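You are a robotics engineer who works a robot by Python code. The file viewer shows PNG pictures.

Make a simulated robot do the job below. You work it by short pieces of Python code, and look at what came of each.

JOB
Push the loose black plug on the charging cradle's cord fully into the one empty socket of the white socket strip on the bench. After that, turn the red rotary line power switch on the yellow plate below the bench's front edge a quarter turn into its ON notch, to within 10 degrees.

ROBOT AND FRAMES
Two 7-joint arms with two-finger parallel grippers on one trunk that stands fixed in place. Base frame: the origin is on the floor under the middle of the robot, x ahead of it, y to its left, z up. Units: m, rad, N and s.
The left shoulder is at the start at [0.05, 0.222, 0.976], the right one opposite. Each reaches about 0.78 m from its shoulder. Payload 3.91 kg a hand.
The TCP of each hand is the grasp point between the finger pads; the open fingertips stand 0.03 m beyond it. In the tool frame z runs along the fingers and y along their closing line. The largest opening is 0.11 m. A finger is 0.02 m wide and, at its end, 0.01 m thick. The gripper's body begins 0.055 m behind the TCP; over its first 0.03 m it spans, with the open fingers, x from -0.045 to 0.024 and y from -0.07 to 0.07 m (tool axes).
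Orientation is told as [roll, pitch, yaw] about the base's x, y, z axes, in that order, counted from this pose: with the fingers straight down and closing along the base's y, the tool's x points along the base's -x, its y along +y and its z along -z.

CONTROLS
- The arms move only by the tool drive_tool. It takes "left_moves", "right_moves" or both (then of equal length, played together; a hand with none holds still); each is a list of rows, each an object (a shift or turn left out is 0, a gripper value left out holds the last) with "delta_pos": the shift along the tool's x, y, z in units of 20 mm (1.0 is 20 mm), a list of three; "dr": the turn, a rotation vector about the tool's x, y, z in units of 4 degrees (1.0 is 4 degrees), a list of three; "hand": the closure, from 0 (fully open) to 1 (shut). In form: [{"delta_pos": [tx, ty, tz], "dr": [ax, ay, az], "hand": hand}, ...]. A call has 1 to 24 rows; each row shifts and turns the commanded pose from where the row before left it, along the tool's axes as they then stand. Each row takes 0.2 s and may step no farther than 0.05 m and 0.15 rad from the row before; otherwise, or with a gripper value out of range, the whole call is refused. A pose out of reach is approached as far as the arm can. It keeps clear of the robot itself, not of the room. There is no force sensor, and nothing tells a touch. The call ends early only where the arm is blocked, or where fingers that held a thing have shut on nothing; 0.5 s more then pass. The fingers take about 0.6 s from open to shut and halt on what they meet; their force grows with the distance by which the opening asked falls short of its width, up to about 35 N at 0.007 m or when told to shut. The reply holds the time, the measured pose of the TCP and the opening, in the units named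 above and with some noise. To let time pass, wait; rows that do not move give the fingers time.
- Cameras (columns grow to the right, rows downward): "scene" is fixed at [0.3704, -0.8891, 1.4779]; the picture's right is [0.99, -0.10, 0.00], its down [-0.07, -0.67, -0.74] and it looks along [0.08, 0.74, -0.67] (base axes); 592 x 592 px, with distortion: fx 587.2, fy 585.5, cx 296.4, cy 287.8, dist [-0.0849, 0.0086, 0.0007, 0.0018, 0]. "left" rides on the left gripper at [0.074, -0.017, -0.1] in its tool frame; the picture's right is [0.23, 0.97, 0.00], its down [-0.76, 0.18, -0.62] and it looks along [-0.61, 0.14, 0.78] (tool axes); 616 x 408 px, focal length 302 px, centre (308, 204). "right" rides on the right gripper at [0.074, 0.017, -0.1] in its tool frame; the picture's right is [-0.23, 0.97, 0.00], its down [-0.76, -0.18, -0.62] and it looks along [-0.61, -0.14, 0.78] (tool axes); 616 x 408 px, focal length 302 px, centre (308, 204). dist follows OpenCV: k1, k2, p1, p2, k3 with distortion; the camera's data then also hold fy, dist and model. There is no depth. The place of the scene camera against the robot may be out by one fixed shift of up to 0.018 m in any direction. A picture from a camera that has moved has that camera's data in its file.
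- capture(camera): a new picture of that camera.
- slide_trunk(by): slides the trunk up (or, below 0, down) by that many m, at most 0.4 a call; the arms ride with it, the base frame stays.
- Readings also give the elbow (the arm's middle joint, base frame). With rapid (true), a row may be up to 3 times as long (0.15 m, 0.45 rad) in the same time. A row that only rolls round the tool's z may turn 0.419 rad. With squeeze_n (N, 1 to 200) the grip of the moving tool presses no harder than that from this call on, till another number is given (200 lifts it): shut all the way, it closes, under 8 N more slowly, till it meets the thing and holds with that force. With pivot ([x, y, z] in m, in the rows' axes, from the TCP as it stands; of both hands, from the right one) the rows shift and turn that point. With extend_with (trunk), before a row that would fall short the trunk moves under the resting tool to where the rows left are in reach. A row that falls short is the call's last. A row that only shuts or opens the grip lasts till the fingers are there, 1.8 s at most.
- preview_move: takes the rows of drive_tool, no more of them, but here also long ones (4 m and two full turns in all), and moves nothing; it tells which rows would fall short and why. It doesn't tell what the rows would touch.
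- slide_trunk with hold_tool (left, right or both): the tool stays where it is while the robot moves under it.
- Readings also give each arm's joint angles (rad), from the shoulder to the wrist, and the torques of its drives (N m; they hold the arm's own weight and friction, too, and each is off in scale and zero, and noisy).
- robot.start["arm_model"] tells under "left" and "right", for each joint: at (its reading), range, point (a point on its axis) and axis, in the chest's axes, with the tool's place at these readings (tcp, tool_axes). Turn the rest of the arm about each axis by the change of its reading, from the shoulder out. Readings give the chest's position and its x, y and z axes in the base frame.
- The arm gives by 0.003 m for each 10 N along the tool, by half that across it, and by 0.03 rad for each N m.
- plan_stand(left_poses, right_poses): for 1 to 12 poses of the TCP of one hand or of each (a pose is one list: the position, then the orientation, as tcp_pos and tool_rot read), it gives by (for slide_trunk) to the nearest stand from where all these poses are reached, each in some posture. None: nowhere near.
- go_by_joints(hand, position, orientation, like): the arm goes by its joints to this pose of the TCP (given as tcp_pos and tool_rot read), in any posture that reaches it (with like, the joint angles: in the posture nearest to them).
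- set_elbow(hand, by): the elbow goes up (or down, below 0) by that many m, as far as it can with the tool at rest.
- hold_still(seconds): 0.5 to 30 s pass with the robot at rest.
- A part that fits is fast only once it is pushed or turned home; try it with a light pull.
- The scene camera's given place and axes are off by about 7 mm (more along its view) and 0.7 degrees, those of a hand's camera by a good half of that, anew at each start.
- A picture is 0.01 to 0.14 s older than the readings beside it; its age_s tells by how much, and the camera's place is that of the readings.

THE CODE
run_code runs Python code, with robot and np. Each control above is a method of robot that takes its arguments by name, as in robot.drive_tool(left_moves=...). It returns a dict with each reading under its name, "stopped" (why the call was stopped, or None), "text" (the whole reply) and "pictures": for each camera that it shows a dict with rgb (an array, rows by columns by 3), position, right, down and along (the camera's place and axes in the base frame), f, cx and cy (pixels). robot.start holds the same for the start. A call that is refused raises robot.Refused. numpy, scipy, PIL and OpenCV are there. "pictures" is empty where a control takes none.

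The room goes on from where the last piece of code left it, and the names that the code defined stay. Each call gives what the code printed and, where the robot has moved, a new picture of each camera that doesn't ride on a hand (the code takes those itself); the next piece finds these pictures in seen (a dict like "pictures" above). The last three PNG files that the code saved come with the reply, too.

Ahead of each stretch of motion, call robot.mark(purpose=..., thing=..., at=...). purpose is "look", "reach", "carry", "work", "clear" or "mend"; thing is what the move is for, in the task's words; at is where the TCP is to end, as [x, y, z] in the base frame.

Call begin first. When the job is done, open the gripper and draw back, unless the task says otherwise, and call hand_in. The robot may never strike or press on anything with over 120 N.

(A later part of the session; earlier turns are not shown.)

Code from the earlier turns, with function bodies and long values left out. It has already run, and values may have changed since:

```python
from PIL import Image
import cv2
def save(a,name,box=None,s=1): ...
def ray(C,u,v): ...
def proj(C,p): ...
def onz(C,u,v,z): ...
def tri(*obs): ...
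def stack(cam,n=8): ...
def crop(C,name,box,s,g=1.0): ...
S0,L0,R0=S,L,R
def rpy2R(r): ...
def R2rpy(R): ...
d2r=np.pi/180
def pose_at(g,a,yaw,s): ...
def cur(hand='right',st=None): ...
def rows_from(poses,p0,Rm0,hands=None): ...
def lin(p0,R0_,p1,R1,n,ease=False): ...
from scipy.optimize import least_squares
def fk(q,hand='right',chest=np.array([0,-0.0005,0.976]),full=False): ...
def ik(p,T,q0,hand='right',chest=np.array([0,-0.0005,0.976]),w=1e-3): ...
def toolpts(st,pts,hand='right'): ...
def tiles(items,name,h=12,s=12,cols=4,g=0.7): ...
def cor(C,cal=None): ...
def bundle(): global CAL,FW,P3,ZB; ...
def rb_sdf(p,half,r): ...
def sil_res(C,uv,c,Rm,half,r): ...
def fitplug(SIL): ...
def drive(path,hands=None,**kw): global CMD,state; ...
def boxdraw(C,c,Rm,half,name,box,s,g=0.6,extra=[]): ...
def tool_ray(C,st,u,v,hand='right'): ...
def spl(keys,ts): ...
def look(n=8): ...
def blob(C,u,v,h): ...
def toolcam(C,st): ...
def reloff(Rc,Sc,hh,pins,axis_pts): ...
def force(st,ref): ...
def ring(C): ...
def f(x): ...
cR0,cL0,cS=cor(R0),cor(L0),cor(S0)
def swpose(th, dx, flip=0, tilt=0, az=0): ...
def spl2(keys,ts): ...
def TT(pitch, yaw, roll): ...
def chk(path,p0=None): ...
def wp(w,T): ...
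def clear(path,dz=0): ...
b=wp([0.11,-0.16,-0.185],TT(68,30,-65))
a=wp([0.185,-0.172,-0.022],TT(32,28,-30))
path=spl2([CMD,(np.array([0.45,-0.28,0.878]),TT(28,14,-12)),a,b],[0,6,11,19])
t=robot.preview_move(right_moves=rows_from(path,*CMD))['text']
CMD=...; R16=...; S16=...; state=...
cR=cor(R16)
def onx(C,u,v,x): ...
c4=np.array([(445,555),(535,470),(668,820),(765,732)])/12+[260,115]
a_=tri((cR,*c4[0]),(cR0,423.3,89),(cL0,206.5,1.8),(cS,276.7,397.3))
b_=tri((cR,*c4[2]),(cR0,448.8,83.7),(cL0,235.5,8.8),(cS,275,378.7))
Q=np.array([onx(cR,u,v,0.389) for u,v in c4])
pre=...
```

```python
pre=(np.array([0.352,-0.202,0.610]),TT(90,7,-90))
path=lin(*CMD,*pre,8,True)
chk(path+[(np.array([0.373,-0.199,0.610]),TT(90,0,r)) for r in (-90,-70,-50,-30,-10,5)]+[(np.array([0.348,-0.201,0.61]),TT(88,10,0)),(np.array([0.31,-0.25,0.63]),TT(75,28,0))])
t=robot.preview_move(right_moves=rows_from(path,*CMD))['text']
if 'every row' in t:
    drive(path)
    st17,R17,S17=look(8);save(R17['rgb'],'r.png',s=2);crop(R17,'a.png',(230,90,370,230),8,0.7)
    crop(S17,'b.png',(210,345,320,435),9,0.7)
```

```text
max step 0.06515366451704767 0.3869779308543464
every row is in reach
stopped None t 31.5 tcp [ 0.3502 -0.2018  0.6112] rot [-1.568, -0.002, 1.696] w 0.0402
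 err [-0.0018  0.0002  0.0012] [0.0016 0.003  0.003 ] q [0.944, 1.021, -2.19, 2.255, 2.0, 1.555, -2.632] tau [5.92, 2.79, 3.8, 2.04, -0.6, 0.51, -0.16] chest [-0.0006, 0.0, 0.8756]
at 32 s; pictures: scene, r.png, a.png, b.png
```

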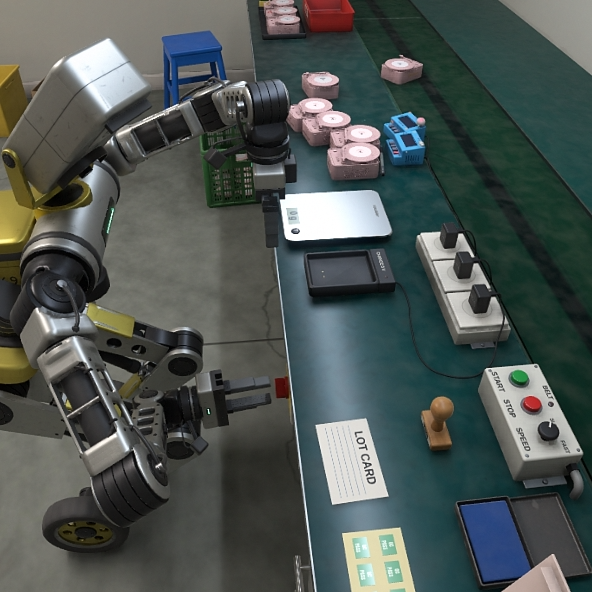

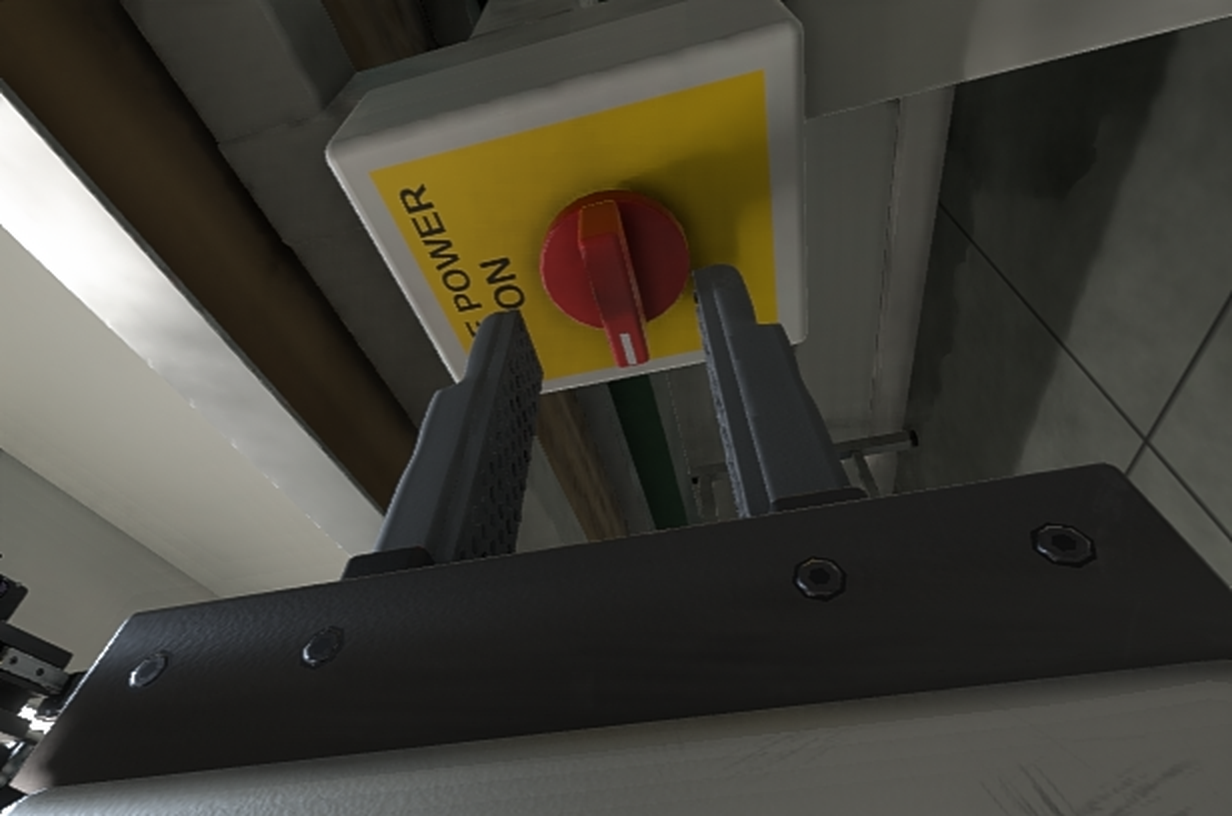

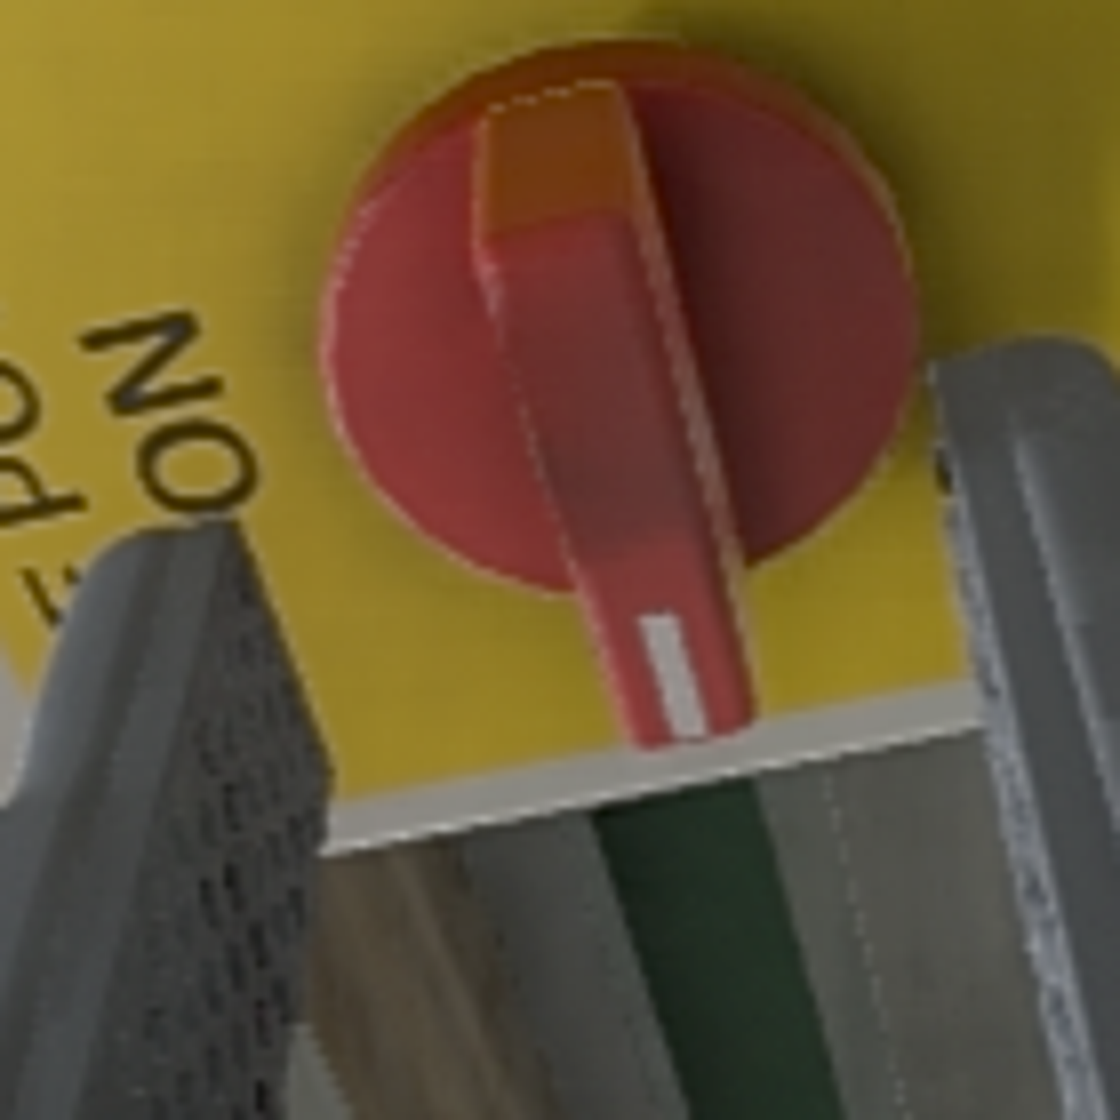

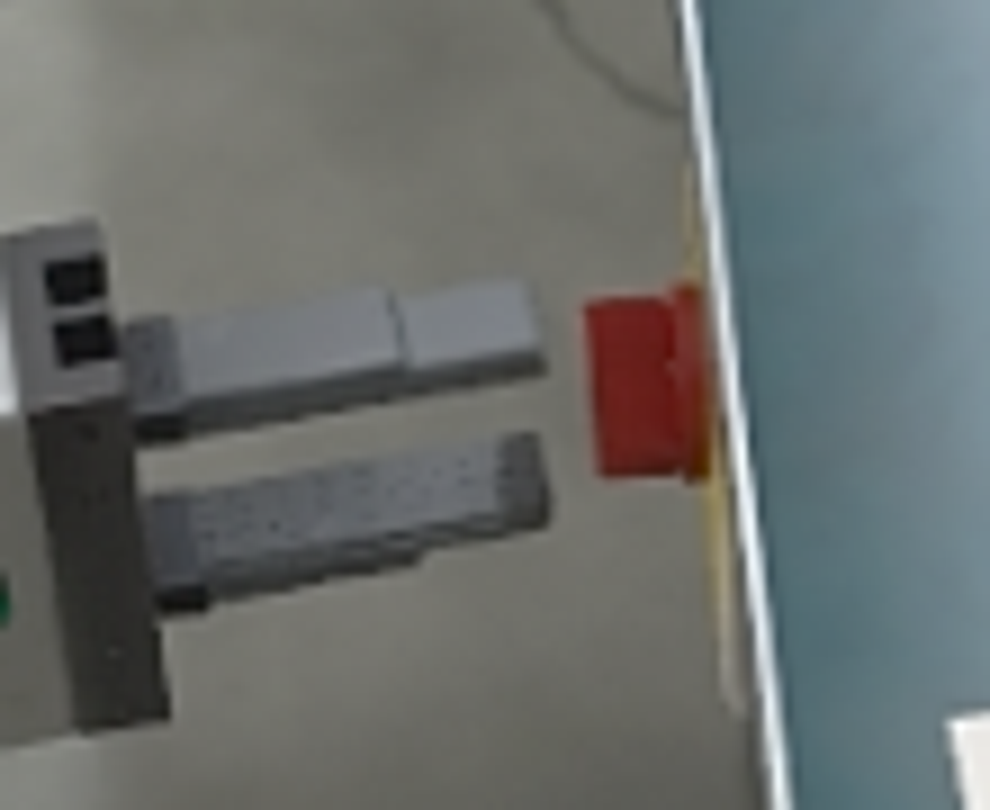

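```python
c17=cor(R17)
d4=np.array([(476,250),(648,212),(634,755),(762,728)])/8+[230,90]
for x in (0.387,0.389,0.391):
    Q=np.array([onx(c17,u,v,x) for u,v in d4]);print(x,Q.mean(0),Q[0]-Q[1],Q[2:].mean(0)-Q[:2].mean(0))
print([tri((c17,*d4[i]),(cR,*c4[i])) for i in range(4)])
print('plate',tri((c17,185,86.3),(cR,221,177.5),(cR0,422,116.8)),tri((c17,382,34.8),(cR,316.7,85),(cR0,407,96.5)))
print('with scene',tri((c17,*d4[0]),(cS,276.7,397.0)),tri((c17,*d4[2]),(cS,275,378.7)))
ring_=np.array([(326,360),(400,520),(550,592),(800,540),(917,330),(850,185),(700,100),(400,175)])/8+[230,90]
for x in (0.405,0.407,0.409):
    Q=np.array([onx(c17,u,v,x) for u,v in ring_])[:,1:];s=least_squares(lambda c:np.linalg.norm(Q-c[:2],axis=1)-c[2],[-0.2,0.61,0.02]);print(x,s.x)
print('fingertips pred',(proj(cS,CMD[0]+np.array([[0.0094,0.02,0.03],[-0.0094,0.02,0.03],[0.0094,-0.02,0.03]])@CMD[1].T)-[210,345])*9)
print('cam-cmd',R17['position']-(CMD[0]+CMD[1]@[0.074,0.017,-0.1]))
chk([(np.array([0.373,-0.199,0.610]),TT(90,0,r)) for r in (-90,-80,-70,-60,-50,-40,-30,-20,-10,0,5)]+[(np.array([0.348,-0.201,0.61]),TT(88,10,0)),(np.array([0.31,-0.25,0.63]),TT(75,28,0))])
```

```text
0.387 [ 0.387  -0.1991  0.6102] [ 0.     -0.0001  0.0101] [0.     0.0395 0.0005]
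0.389 [ 0.389  -0.1976  0.6105] [ 0.     -0.0001  0.0102] [0.     0.0401 0.0005]
0.391 [ 0.391  -0.1962  0.6108] [ 0.     -0.0001  0.0104] [0.     0.0408 0.0005]
[(array([ 0.3933, -0.2157,  0.6152]), [0.0009, 0.0009]), (array([ 0.395 , -0.2142,  0.606 ]), [0.0004, 0.0004]), (array([ 0.3949, -0.1726,  0.6158]), [0.0005, 0.0005]), (array([ 0.3942, -0.1734,  0.6062]), [0.0005, 0.0005])]
plate (array([ 0.4125, -0.2374,  0.6642]), [0.0009, 0.0022, 0.0014]) (array([ 0.4123, -0.2373,  0.5664]), [0.0009, 0.0023, 0.0018])
with scene (array([ 0.3873, -0.2209,  0.6137]), [0.0023, 0.0023]) (array([ 0.3877, -0.1797,  0.6145]), [0.001, 0.001])
0.405 [-0.1982  0.611   0.0199]
0.407 [-0.197   0.6112  0.0202]
0.409 [-0.1957  0.6115  0.0205]
fingertips pred [[571.4274 479.1479]
 [554.4109 409.448 ]
 [566.432  359.9742]]
cam-cmd [-0.001   0.0006  0.0011]
max step 0.06515366451704767 0.3869779308543464
every row is in reach
at 32 s; pictures: scene
```

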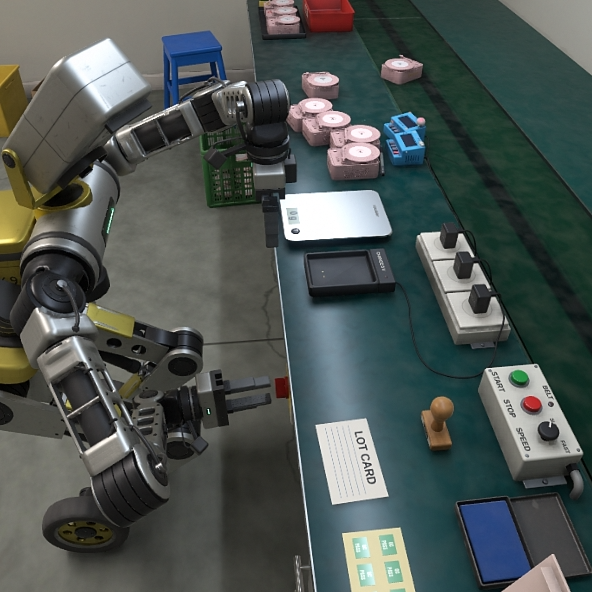

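```python
GS=(np.array([0.375,-0.1965,0.6104]),TT(90,0,-90))
drive(lin(*CMD,*GS,4,True),[0.68,0.73,0.77,None])
st18,R18,S18=look(8);crop(R18,'a.png',(220,100,380,260),7,0.7)
crop(S18,'b.png',(210,345,320,435),9,0.7)
```

```text
stopped None t 32.7 tcp [ 0.3753 -0.1976  0.6109] rot [-1.57, 0.002, 1.574] w 0.0252
 err [ 0.0003 -0.0011  0.0005] [-0.002   0.0008  0.0032] q [0.925, 0.923, -2.089, 2.21, 2.14, 1.651, -2.69] tau [5.81, 1.9, 4.26, 1.67, -0.68, 0.48, -0.03] chest [-0.0006, 0.0, 0.8756]
at 33 s; pictures: scene, a.png, b.png
```

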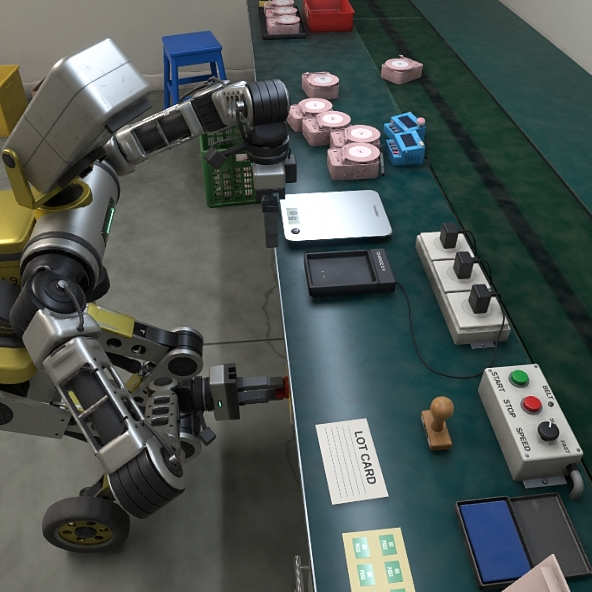

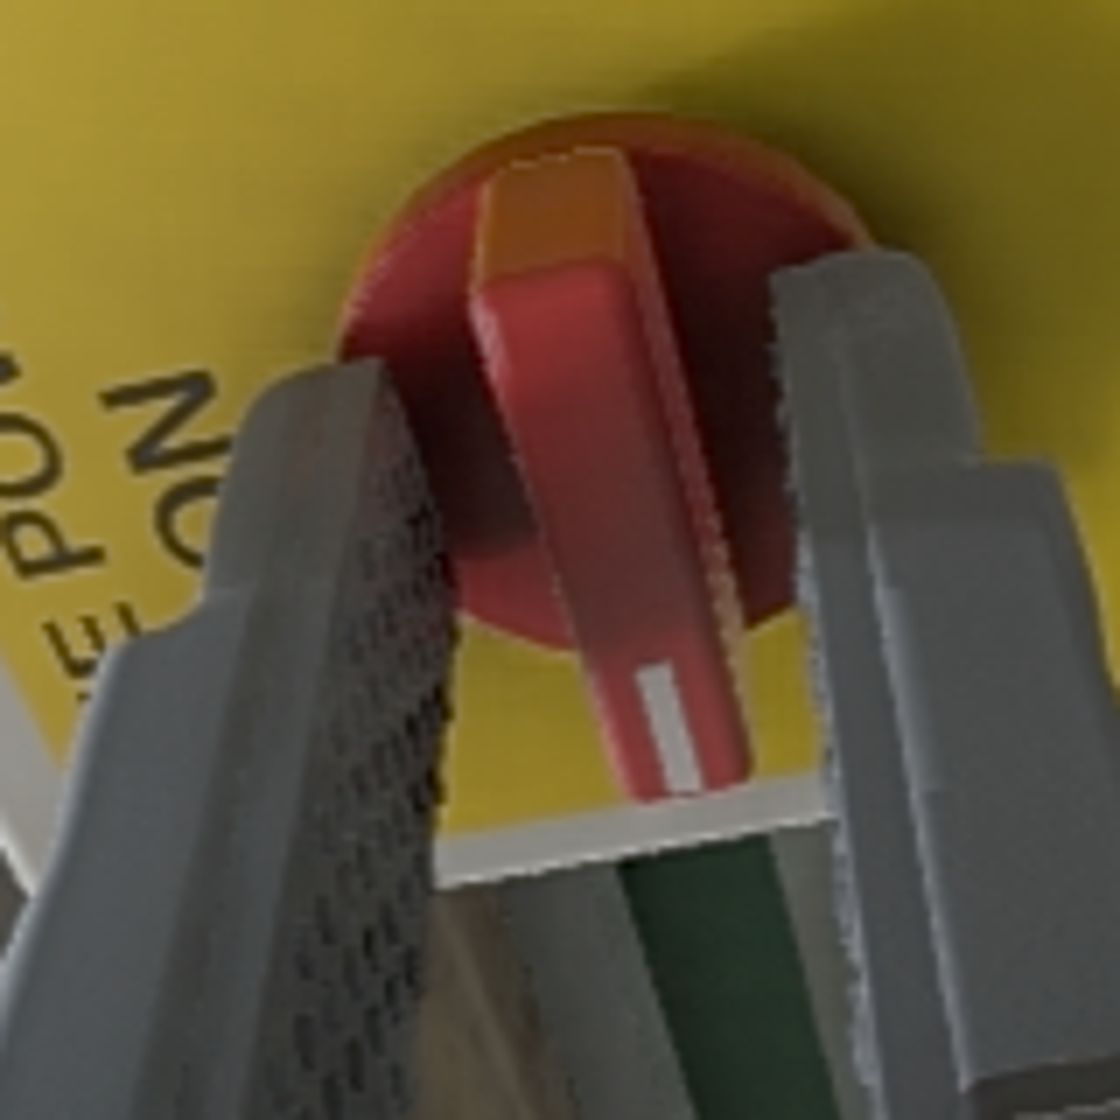

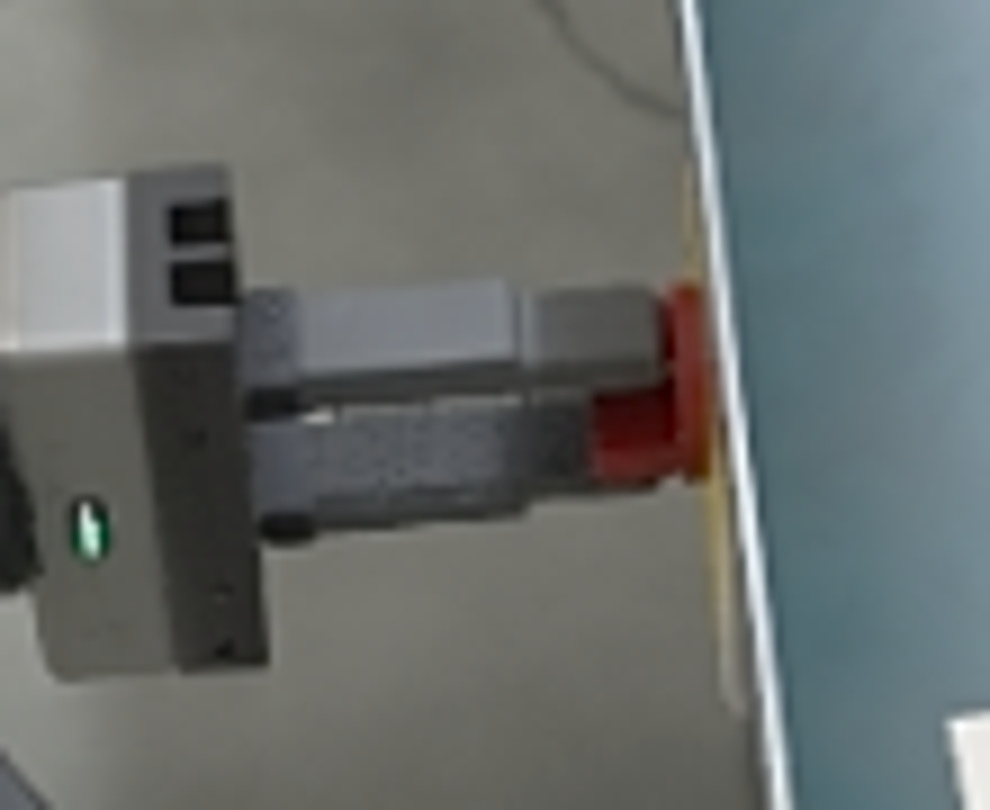

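```python
path=lin(*GS,GS[0],TT(90,0,0),12,True);chk(path)
drive([CMD],[1.0]);st19=state
if state['stopped'] is None and 0.005<state['right_gripper_width']<0.014:
    robot.mark(purpose='work',thing='red rotary line power switch',at=[float(x) for x in GS[0]])
    drive(path)
st20,R20,S20=look(8);save(R20['rgb'],'r.png',s=2)
crop(S20,'b.png',(210,345,320,435),9,0.7)
```

```text
max step 0.0 0.19453148954520136
every row is in reach
stopped None t 33.3 tcp [ 0.3762 -0.1955  0.611 ] rot [-1.569, 0.002, 1.575] w 0.0097
 err [0.0012 0.001  0.0006] [-0.002   0.0018  0.0042] q [0.923, 0.923, -2.089, 2.21, 2.142, 1.649, -2.69] tau [6.73, 2.15, 4.61, 1.87, -0.87, 0.86, -0.09] chest [-0.0005, 0.0, 0.8756]
stopped None t 36.0 tcp [ 0.3757 -0.1946  0.6082] rot [3.053, -1.566, -3.05] w 0.0098
 err [ 0.0007  0.0019 -0.0022] [ 0.0004 -0.0048  0.003 ] q [0.721, 0.963, -1.861, 2.201, 2.072, 1.545, -1.183] tau [8.17, 4.08, 7.73, 3.05, -1.68, 2.21, 0.06] chest [-0.0002, -0.0001, 0.8759]
at 36 s; pictures: scene, r.png, b.png
```

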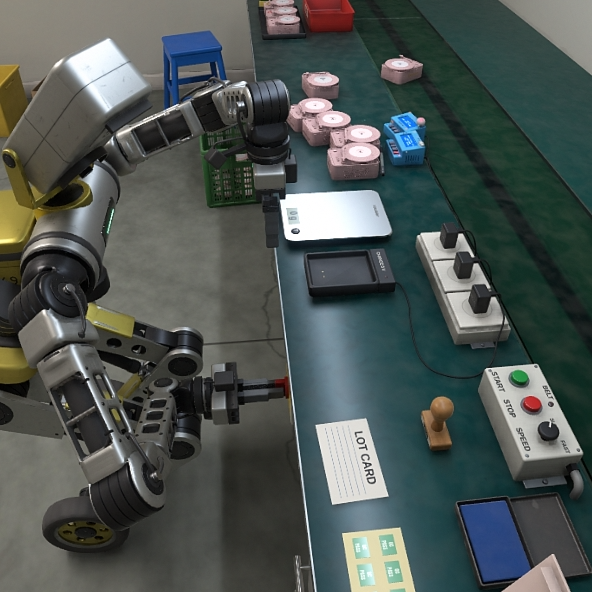

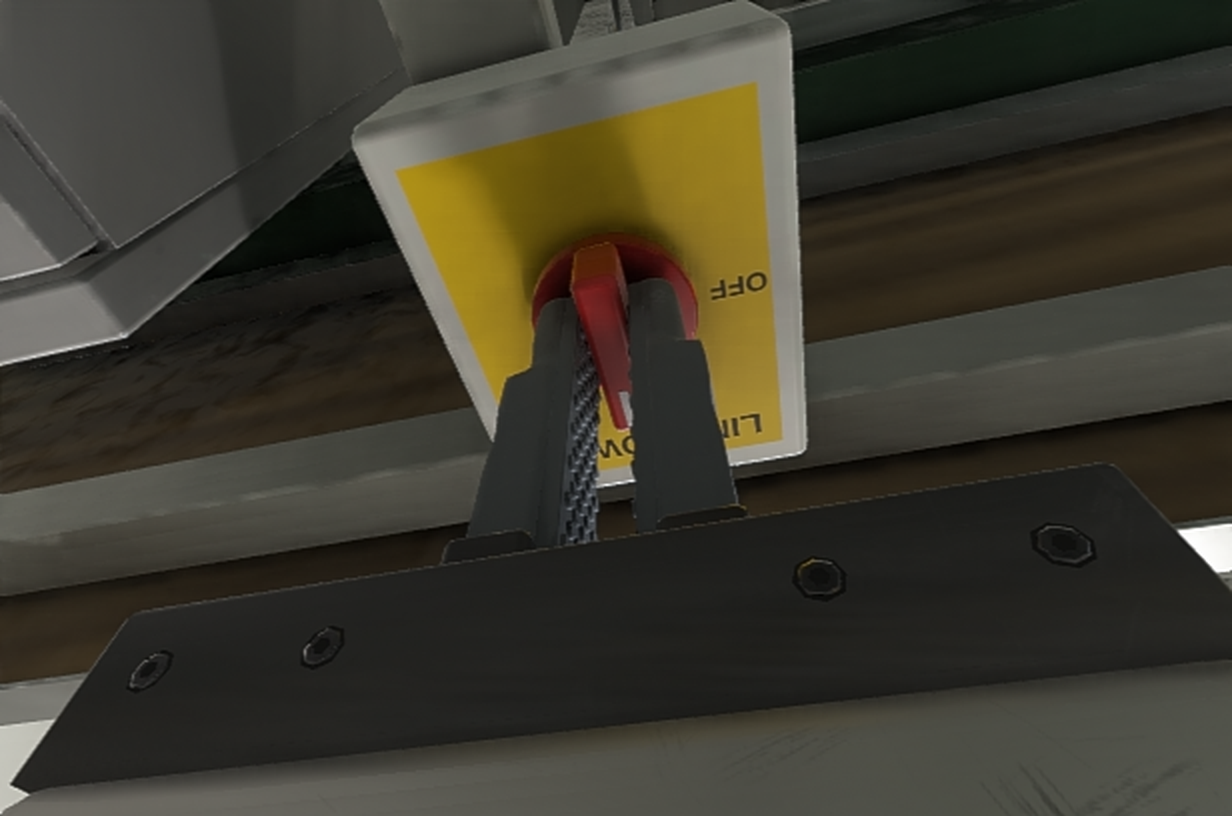

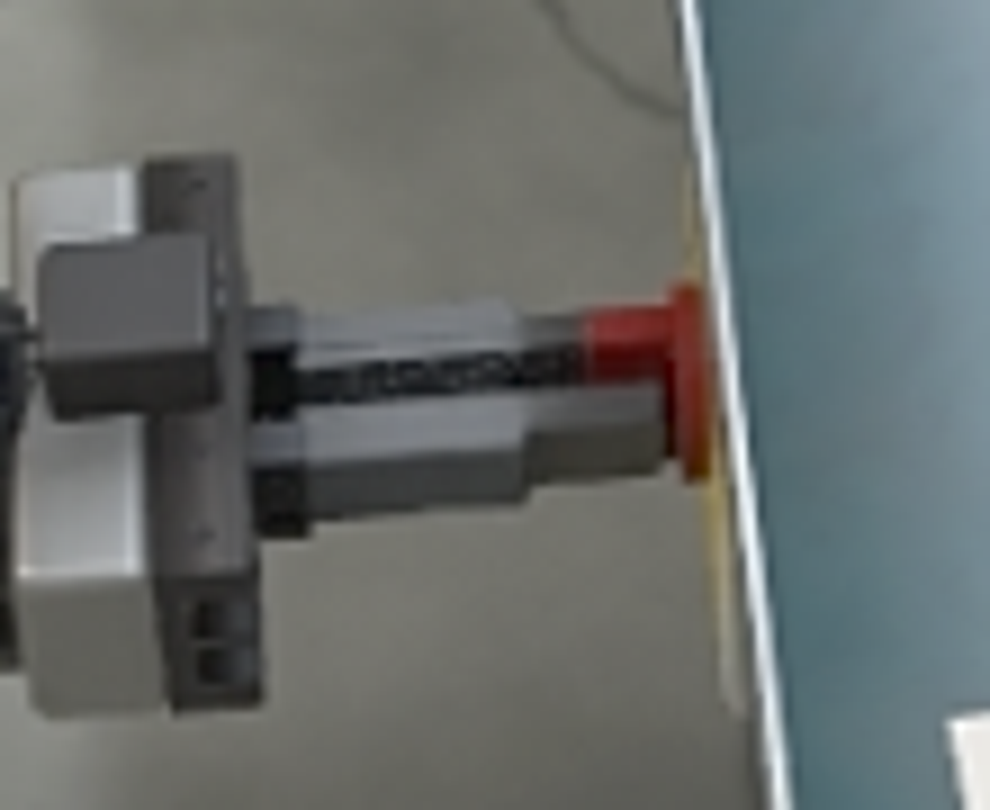

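```python
path=spl2([CMD,(np.array([0.348,-0.202,0.611]),TT(88,10,0)),(np.array([0.305,-0.255,0.635]),TT(76,26,0))],[0,3,8])
print([round(float((p+np.array([[x,y,0.03] for x in(-.01,.01) for y in(-.065,.065)])@T.T)[:,0].max()),3) for p,T in path])
chk(path)
t=robot.preview_move(right_moves=rows_from(path,*CMD))['text']
if 'every row' in t:
    robot.mark(purpose='clear',thing='red rotary line power switch',at=[0.305,-0.255,0.635])
    drive([CMD]+path,[0.65,None,None,0.55,0.4,0.25,0.1,0,None])
    st21,R21,S21=look(8);save(R21['rgb'],'r.png',s=2)
    Image.fromarray(np.hstack([S0['rgb'],S21['rgb'],np.clip(np.abs(S0['rgb'].astype(int)-S21['rgb'])*3,0,255).astype(np.uint8)])).save('d.png')
```

```text
[0.4, 0.394, 0.389, 0.384, 0.379, 0.373, 0.368, 0.362]
max step 0.018966154279547842 0.0732092780775637
every row is in reach
stopped None t 38.4 tcp [ 0.3054 -0.2553  0.6357] rot [0.012, -1.328, 0.44] w 0.1096
 err [ 0.0004 -0.0003  0.0007] [ 0.0033 -0.0001 -0.0021] q [0.836, 1.672, -1.96, 2.424, 1.696, 0.735, -0.777] tau [1.58, 3.86, 3.74, 1.64, -0.33, 1.0, -0.11] chest [-0.0006, 0.0, 0.8759]
at 38 s; pictures: scene, r.png, d.png
```

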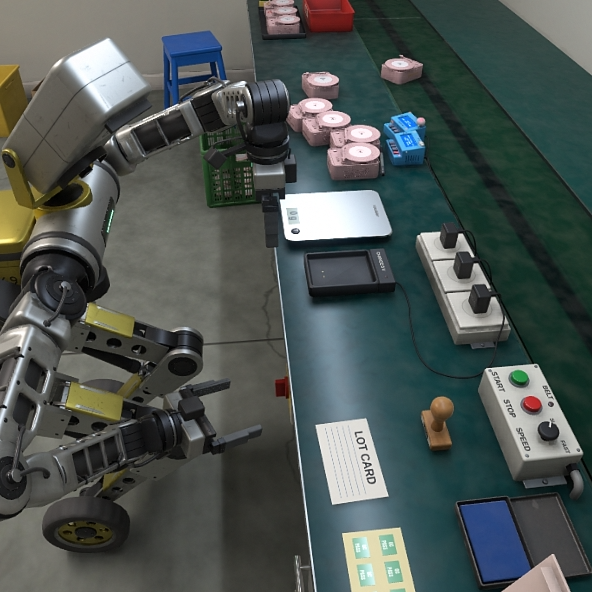

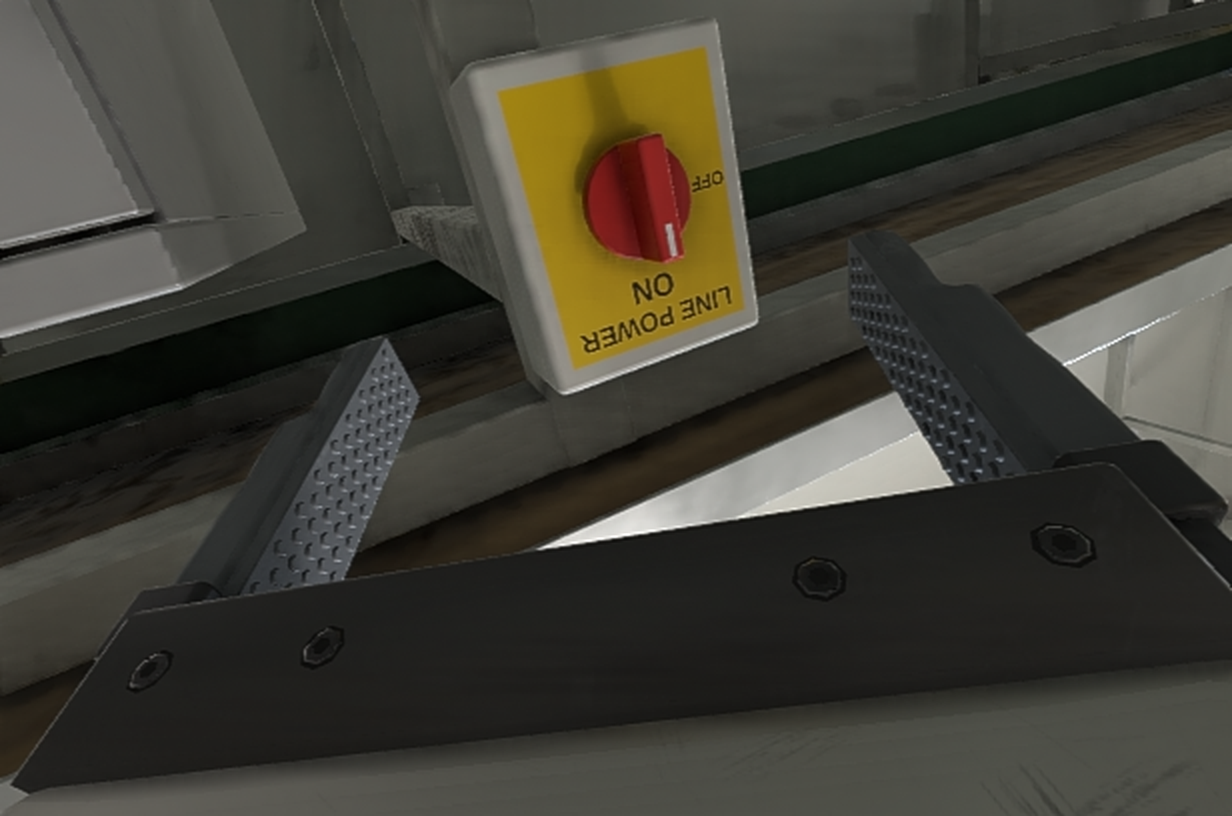

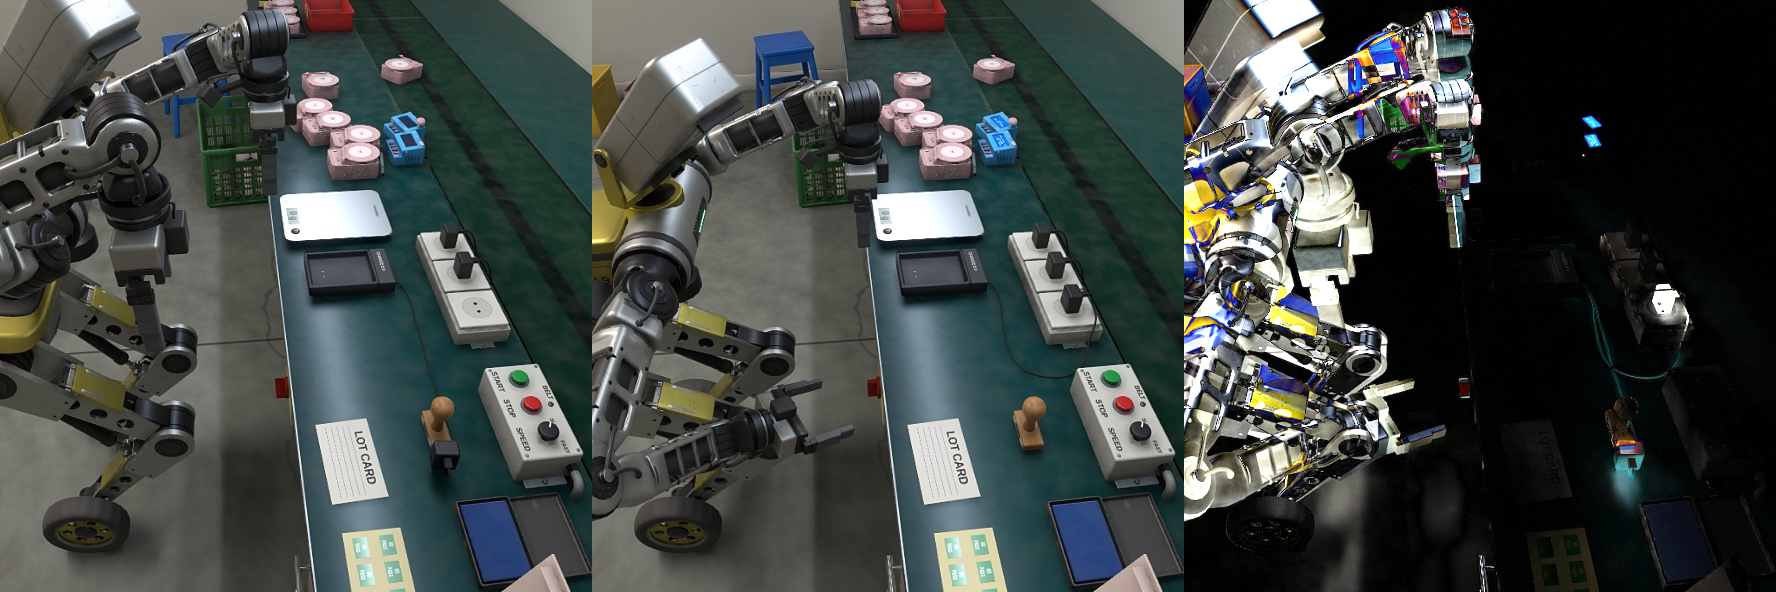

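```python
c21=cor(R21)
ys=np.arange(-0.15,-0.24,-0.0001);zs_=np.arange(0.655,0.565,-0.0001)
Y,Z=np.meshgrid(ys,zs_);uv=proj(c21,np.stack([np.full(Y.size,0.391),Y.ravel(),Z.ravel()],1))-0.5
im=cv2.remap(R21['rgb'],uv[:,0].reshape(Y.shape).astype(np.float32),uv[:,1].reshape(Y.shape).astype(np.float32),cv2.INTER_CUBIC)
im[::4,::50]=[0,255,255];Image.fromarray(im).save('a.png')
e=onx(c21,337,129.5,0.391)-onx(c21,325.5,68.5,0.391);print('handle from vertical, deg',np.arctan2(e[1],e[2])/d2r)
box=(340,235,520,350)
ims=[Image.fromarray(C['rgb']).crop(box).resize((1080,690),Image.BICUBIC) for C in (S16,S21)]
Image.fromarray(np.vstack([np.array(i) for i in ims])).save('b.png')
print(S16['rgb'][275:280,384:389].reshape(-1,3).max(0),S21['rgb'][275:280,384:389].reshape(-1,3).max(0))
L21=stack('left',4);save(L21['rgb'],'l.png',s=2)
```

```text
handle from vertical, deg -0.15998012137570436
[100  98 105] [100  99 106]
at 38 s; pictures: a.png, b.png, l.png
```

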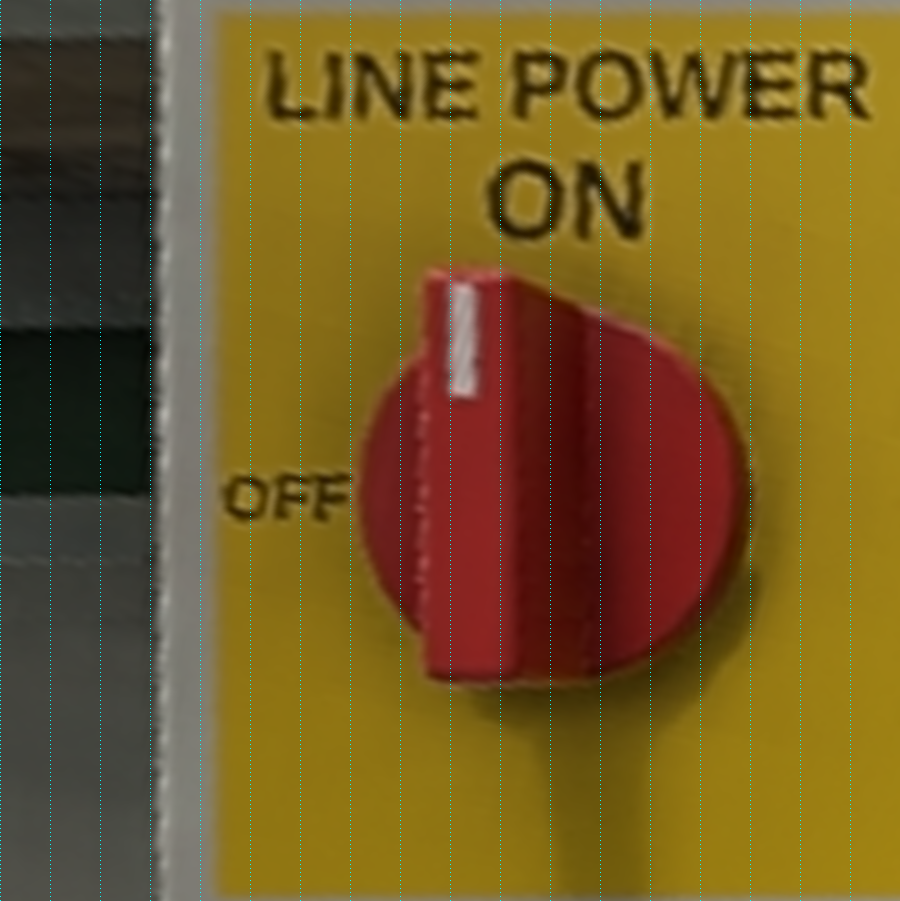

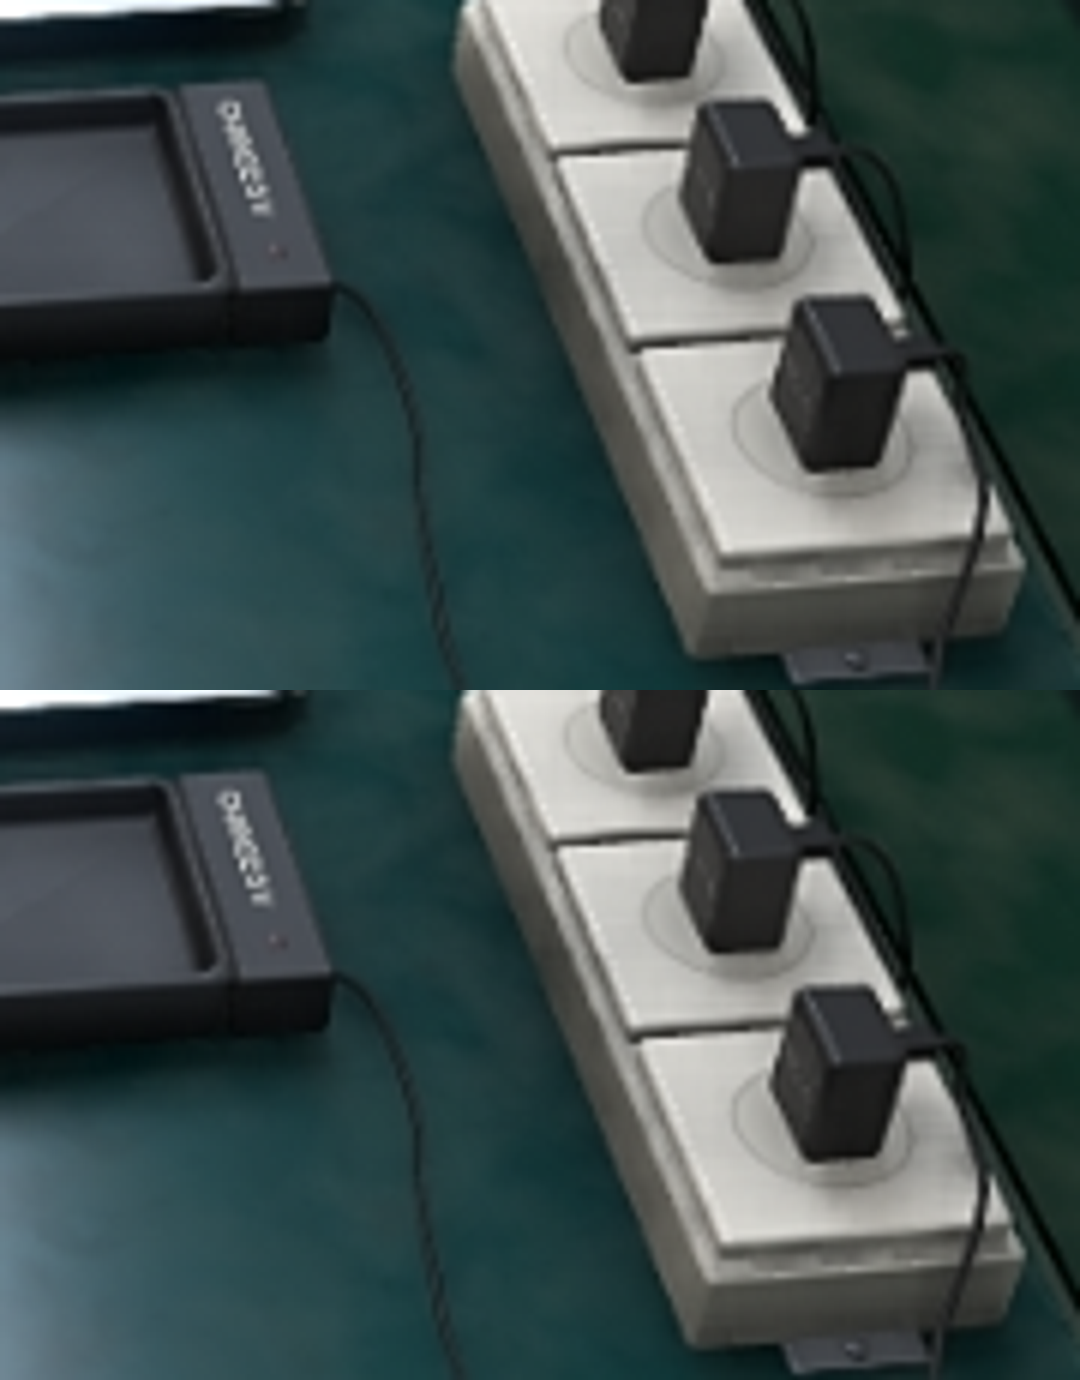

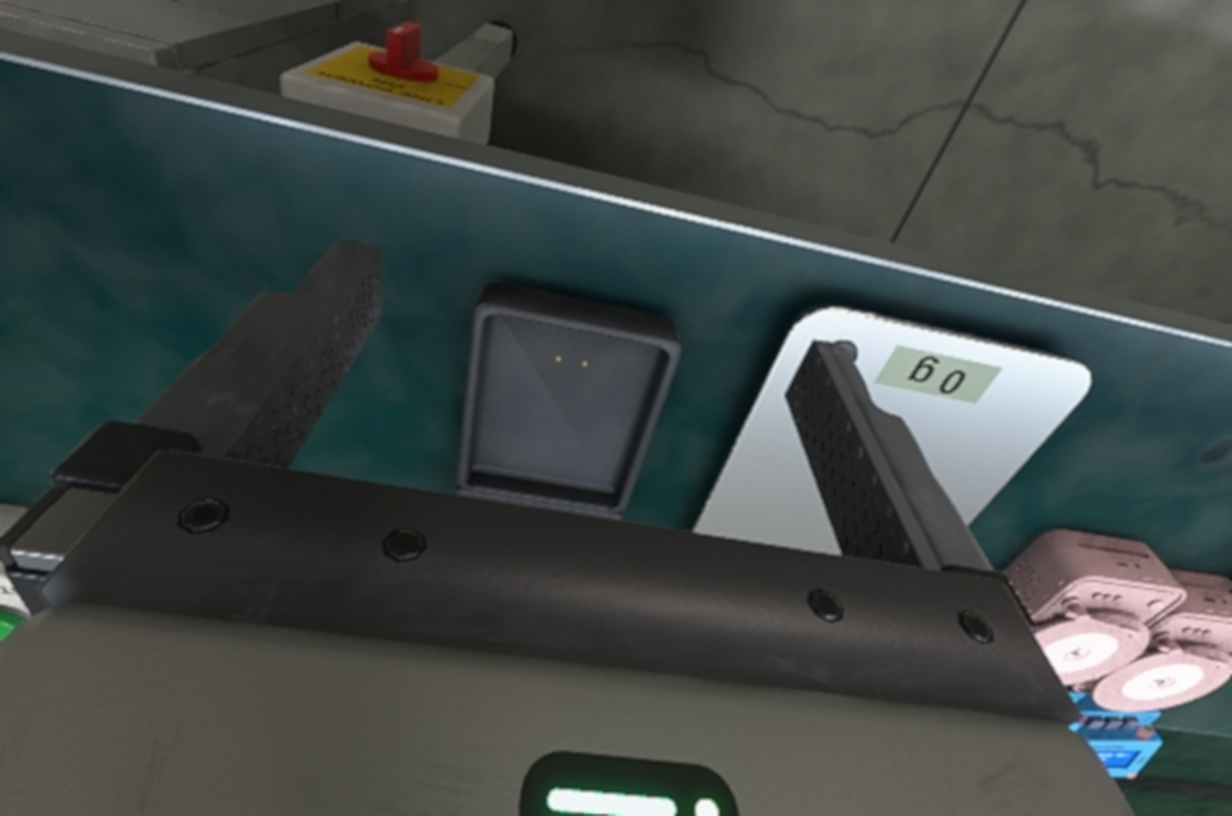

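Request:
hand_in()

```text
Handed in.
```

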